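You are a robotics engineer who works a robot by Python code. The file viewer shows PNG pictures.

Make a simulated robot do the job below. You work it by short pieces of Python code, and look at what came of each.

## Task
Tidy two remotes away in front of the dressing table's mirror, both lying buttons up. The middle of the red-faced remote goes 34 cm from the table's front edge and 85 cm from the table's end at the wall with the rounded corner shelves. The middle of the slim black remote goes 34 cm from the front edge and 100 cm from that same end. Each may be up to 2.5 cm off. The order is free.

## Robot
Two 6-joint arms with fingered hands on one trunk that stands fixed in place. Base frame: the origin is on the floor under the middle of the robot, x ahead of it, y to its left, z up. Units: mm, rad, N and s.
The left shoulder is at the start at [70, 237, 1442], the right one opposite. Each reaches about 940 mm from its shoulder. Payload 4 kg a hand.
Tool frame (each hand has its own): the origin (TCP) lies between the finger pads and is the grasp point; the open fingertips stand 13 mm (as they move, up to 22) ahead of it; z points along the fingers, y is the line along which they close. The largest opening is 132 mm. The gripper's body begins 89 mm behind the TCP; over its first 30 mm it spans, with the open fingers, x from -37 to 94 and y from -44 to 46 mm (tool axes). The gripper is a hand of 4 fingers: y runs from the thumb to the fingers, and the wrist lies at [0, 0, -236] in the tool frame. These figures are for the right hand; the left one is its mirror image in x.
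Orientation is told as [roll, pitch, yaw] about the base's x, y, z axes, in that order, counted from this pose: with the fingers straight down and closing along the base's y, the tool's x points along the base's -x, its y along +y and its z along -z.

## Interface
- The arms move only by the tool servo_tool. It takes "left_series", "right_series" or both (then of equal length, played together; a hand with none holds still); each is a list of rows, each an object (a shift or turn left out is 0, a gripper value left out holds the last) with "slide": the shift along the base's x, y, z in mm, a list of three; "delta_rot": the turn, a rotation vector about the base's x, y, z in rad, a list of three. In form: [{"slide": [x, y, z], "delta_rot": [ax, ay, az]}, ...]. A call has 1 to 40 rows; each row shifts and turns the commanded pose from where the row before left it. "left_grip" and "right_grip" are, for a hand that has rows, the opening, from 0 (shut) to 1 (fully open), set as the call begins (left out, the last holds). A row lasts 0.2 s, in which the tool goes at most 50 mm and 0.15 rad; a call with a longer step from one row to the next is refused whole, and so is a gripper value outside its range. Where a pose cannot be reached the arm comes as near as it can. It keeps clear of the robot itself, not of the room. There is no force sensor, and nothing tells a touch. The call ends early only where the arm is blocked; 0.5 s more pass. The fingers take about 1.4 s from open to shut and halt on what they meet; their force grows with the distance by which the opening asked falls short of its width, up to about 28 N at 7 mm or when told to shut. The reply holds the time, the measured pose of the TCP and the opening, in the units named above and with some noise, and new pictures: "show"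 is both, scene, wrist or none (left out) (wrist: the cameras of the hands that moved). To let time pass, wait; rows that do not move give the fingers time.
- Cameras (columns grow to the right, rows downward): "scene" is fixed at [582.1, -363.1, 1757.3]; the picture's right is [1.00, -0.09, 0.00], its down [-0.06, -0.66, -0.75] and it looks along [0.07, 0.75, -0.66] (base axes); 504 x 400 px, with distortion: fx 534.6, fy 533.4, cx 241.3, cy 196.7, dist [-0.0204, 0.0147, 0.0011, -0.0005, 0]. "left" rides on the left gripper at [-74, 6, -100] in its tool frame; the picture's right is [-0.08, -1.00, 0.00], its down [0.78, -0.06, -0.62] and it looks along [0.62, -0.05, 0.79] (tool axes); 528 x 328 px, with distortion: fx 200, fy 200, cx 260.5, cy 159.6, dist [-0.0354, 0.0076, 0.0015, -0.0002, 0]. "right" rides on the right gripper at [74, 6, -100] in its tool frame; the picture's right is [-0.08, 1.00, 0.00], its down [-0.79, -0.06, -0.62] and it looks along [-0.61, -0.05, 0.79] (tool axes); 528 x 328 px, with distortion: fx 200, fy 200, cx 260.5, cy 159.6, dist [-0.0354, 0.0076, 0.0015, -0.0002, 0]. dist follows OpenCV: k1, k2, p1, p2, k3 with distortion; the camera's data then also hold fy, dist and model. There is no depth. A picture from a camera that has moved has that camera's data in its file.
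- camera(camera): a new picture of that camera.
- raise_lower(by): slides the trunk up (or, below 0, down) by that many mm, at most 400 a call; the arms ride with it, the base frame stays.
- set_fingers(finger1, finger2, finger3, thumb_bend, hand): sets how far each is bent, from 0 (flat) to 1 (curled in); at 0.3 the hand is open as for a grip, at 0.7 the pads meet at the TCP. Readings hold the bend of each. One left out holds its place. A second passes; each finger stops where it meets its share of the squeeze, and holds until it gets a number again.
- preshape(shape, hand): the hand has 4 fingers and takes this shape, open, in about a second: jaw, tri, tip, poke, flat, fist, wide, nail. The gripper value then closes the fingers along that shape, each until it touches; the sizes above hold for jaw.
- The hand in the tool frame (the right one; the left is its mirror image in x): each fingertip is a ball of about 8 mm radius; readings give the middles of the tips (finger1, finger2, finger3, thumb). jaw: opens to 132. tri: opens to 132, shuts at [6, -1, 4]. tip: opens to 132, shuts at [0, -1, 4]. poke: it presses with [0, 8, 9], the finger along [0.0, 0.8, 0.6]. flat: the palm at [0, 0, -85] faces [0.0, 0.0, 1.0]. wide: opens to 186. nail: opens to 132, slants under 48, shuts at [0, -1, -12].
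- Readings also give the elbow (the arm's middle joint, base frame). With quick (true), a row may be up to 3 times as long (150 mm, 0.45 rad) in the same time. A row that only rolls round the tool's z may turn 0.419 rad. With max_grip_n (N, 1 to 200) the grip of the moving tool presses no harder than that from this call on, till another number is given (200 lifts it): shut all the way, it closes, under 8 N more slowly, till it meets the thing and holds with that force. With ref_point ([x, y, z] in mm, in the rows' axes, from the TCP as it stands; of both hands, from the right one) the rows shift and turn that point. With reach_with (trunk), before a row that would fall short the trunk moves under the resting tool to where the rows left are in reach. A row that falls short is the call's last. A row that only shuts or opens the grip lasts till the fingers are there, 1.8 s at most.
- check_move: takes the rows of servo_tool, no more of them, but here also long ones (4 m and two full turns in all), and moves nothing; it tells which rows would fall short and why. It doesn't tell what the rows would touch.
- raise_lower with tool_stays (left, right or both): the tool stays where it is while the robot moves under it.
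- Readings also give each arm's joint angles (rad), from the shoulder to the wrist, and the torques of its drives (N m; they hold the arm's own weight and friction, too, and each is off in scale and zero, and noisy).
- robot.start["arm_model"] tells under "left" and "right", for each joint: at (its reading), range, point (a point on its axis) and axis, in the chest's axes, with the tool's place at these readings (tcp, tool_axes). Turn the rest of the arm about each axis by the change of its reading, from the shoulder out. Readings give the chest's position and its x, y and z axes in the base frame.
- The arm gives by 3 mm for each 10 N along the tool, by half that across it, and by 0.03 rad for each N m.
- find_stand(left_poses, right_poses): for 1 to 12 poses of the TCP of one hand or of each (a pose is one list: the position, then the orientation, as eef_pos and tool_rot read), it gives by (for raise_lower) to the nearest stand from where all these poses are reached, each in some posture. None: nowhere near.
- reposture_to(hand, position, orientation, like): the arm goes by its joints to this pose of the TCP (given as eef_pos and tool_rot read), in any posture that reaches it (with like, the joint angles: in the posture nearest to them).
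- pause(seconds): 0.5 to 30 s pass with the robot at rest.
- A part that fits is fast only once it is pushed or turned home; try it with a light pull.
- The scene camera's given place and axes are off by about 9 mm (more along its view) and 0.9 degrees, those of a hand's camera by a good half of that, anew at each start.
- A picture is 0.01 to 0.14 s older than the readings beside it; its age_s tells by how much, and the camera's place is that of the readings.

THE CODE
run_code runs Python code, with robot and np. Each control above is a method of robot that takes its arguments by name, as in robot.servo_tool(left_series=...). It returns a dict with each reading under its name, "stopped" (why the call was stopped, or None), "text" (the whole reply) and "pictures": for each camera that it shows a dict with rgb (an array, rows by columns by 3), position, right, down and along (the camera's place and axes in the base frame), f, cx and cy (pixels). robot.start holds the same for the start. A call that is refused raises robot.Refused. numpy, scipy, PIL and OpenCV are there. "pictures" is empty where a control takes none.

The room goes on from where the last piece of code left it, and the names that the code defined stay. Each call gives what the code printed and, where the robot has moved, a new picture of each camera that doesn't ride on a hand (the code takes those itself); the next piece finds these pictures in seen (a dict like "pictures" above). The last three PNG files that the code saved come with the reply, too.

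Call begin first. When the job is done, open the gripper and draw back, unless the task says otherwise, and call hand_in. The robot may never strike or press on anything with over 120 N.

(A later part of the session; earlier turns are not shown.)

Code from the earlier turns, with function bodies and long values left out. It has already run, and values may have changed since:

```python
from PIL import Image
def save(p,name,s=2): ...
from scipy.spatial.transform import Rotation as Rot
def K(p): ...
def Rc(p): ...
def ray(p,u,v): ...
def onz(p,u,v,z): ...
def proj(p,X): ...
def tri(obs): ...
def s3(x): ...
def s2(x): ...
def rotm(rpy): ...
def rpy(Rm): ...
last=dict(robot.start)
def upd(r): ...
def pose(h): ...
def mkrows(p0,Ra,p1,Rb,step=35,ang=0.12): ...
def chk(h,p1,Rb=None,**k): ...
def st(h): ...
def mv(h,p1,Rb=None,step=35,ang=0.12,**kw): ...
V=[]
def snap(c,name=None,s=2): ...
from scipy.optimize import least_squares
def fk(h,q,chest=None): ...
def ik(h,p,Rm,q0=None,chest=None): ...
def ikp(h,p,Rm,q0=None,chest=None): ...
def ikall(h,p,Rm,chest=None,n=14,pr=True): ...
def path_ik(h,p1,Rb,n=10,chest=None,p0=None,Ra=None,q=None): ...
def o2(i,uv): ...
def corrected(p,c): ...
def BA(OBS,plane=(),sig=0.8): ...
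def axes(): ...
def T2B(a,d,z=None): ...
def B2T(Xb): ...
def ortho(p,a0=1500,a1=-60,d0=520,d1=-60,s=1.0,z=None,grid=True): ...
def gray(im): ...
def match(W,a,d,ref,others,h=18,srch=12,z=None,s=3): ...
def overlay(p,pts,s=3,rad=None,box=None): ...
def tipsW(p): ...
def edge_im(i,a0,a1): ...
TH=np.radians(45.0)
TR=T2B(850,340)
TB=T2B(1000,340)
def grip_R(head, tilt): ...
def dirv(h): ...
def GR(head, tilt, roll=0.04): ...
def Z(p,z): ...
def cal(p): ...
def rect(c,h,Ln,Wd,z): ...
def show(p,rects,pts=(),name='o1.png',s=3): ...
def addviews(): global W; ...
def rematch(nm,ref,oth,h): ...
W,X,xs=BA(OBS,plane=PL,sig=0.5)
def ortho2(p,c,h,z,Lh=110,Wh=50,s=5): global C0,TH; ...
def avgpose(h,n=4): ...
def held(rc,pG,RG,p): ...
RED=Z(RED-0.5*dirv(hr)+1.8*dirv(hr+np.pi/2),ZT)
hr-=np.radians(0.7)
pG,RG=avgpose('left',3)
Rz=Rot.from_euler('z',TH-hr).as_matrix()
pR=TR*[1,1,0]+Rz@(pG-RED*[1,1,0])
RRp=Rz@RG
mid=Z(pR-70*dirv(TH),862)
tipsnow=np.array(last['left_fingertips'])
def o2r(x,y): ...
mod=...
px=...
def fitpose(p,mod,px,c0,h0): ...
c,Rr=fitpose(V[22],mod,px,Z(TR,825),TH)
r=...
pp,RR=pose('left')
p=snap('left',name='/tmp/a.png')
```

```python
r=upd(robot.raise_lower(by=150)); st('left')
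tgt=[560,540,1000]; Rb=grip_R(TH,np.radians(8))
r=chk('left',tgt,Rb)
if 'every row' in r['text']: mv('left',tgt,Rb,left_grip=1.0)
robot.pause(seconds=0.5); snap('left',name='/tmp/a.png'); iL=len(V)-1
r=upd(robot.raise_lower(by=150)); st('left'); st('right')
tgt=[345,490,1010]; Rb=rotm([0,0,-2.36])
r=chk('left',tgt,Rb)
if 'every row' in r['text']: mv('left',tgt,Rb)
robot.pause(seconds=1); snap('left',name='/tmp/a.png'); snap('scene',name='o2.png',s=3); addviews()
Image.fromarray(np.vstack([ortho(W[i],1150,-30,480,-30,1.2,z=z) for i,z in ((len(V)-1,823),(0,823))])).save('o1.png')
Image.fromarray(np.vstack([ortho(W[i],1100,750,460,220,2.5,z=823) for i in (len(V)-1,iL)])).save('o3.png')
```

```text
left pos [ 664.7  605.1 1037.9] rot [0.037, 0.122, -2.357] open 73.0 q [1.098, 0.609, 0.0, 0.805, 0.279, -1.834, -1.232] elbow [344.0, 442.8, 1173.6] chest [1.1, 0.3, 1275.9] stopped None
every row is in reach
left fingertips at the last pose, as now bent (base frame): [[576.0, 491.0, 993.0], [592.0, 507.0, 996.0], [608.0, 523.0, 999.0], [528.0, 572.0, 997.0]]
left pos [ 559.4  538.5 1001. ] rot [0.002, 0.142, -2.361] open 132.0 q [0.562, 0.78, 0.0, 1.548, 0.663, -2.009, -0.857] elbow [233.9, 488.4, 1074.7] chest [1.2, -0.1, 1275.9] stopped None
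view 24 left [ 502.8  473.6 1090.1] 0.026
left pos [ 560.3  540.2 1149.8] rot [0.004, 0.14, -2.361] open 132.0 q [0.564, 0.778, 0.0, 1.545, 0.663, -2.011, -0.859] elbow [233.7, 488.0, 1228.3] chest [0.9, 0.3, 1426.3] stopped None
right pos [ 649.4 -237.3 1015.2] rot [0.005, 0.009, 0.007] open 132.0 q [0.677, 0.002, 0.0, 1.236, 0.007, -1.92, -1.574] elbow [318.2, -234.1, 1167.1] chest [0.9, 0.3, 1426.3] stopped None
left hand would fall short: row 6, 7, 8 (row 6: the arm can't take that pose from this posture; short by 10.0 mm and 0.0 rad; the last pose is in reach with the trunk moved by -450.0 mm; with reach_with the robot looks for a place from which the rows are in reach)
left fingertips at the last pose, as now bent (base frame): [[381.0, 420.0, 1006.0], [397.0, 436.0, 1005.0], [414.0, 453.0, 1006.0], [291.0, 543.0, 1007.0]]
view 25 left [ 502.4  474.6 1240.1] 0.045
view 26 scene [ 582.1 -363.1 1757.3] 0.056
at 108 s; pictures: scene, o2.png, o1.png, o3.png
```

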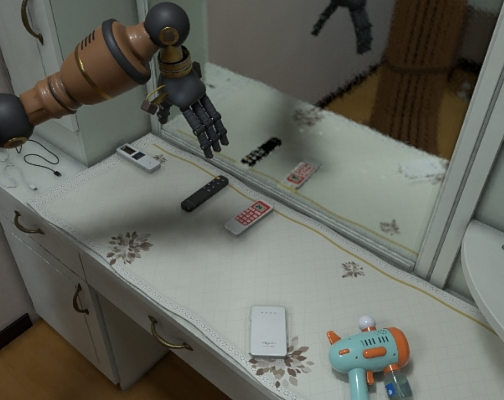

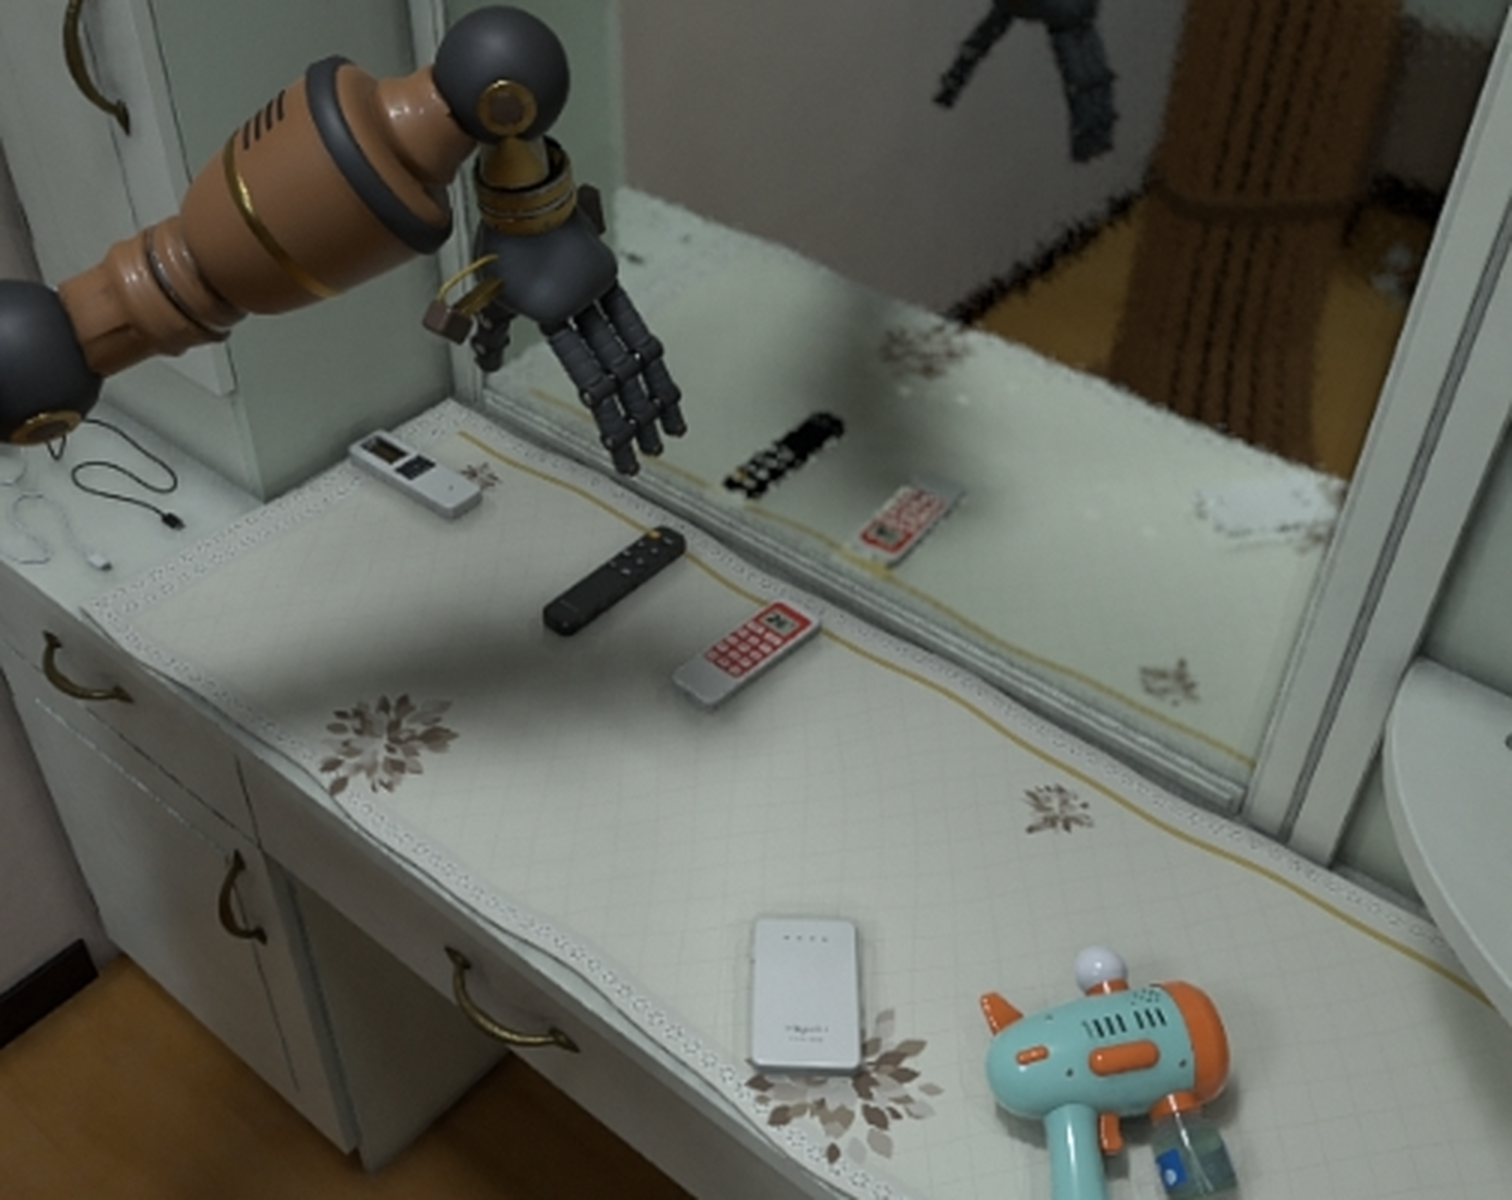

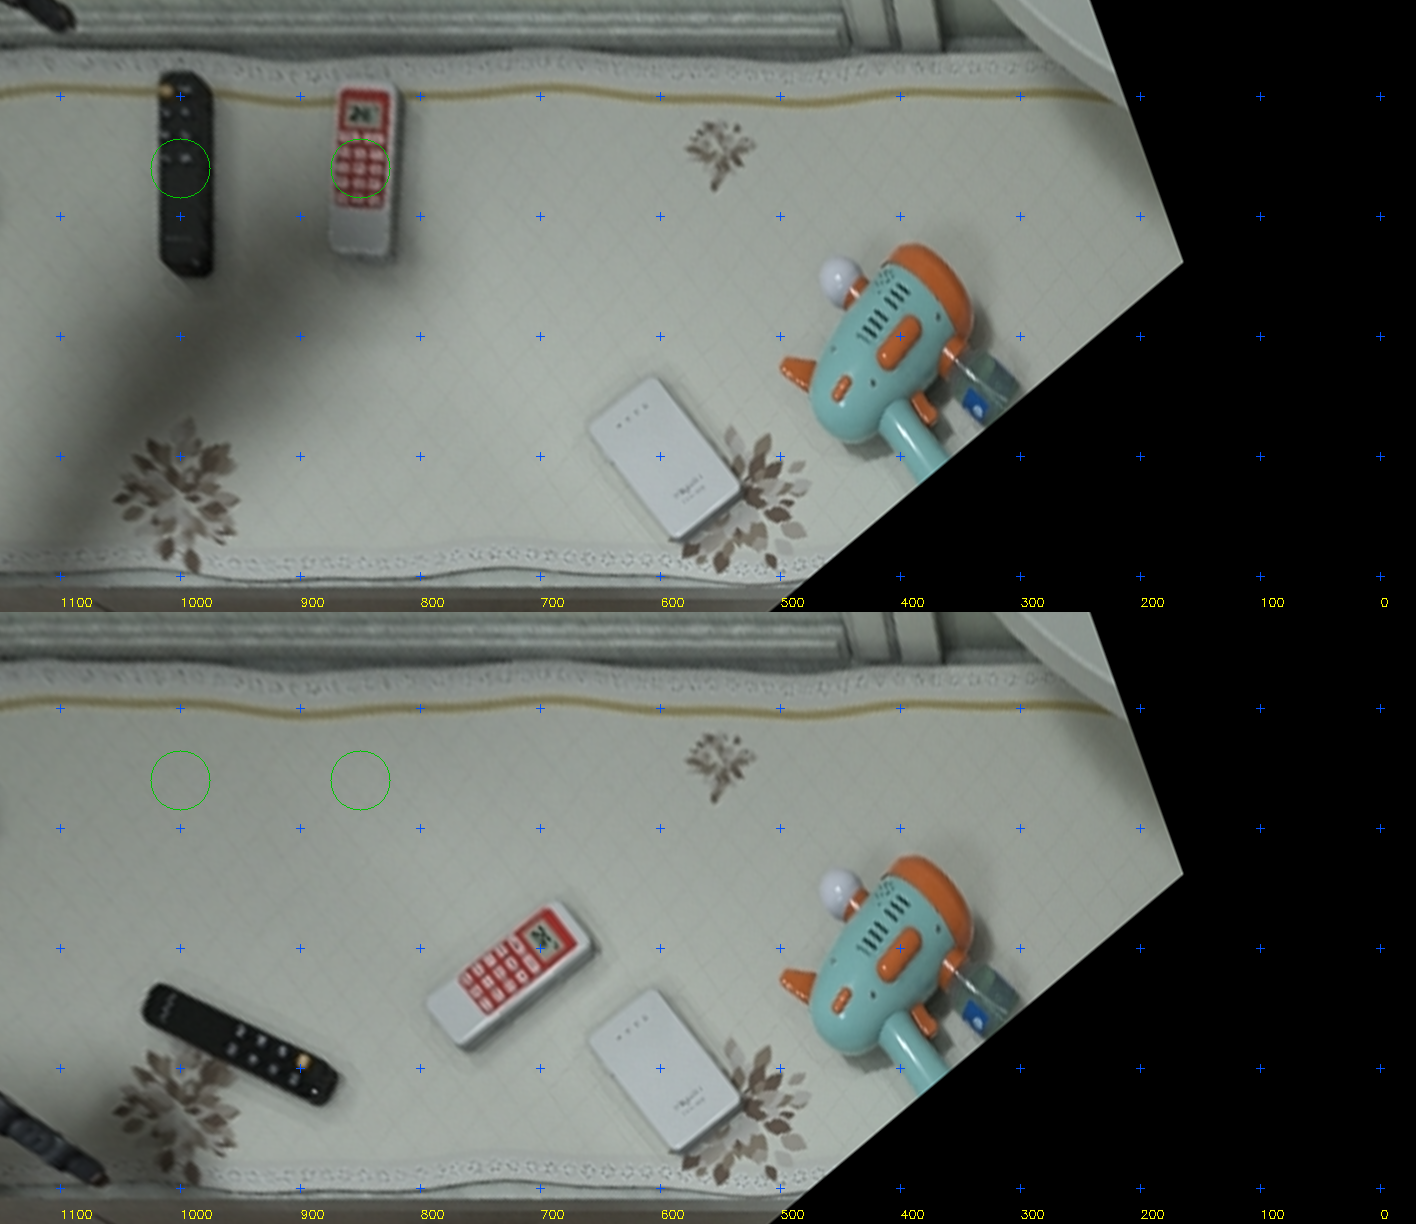

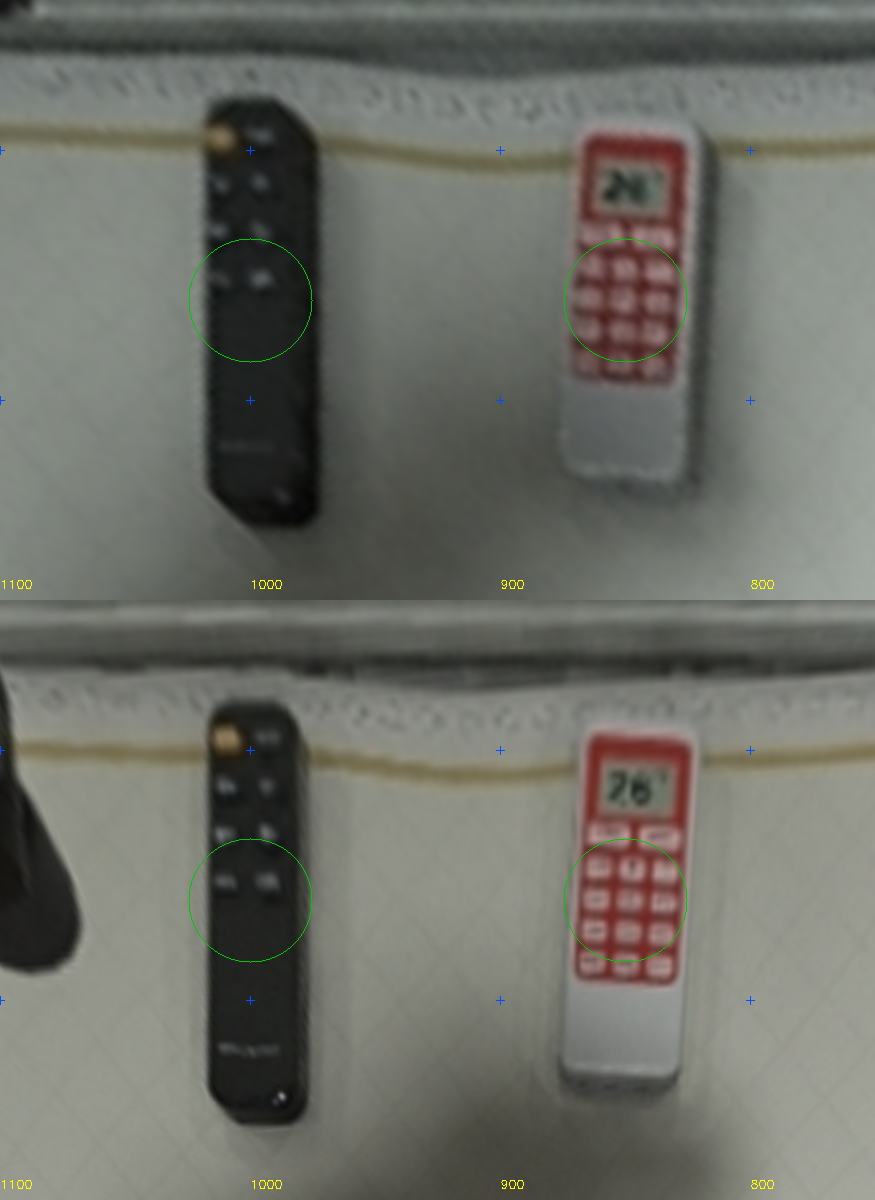

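```python
tgt=[400,450,1010]; Rb=rotm([0,0,-2.36])
r=chk('left',tgt,Rb)
if 'every row' in r['text']: mv('left',tgt,Rb)
robot.pause(seconds=1)
```

```text
every row is in reach
left fingertips at the last pose, as now bent (base frame): [[436.0, 380.0, 1006.0], [452.0, 396.0, 1005.0], [468.0, 413.0, 1006.0], [346.0, 503.0, 1007.0]]
left pos [ 399.7  448.1 1011.9] rot [-0.004, 0.004, -2.358] open 132.0 q [-0.161, 1.044, 0.0, 2.007, 1.019, -1.639, -0.414] elbow [72.1, 546.0, 1242.8] chest [0.2, -0.3, 1426.6] stopped None
at 111 s; pictures: scene
```

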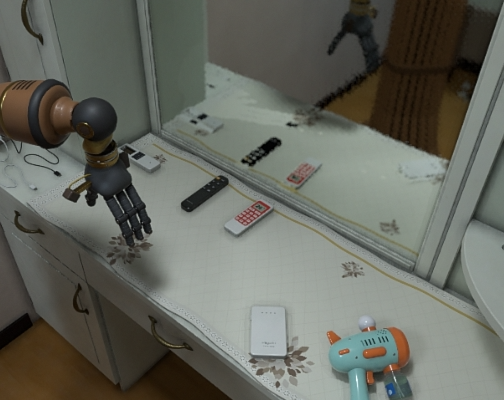

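Request:
hand_in()

```text
Handed in.
```

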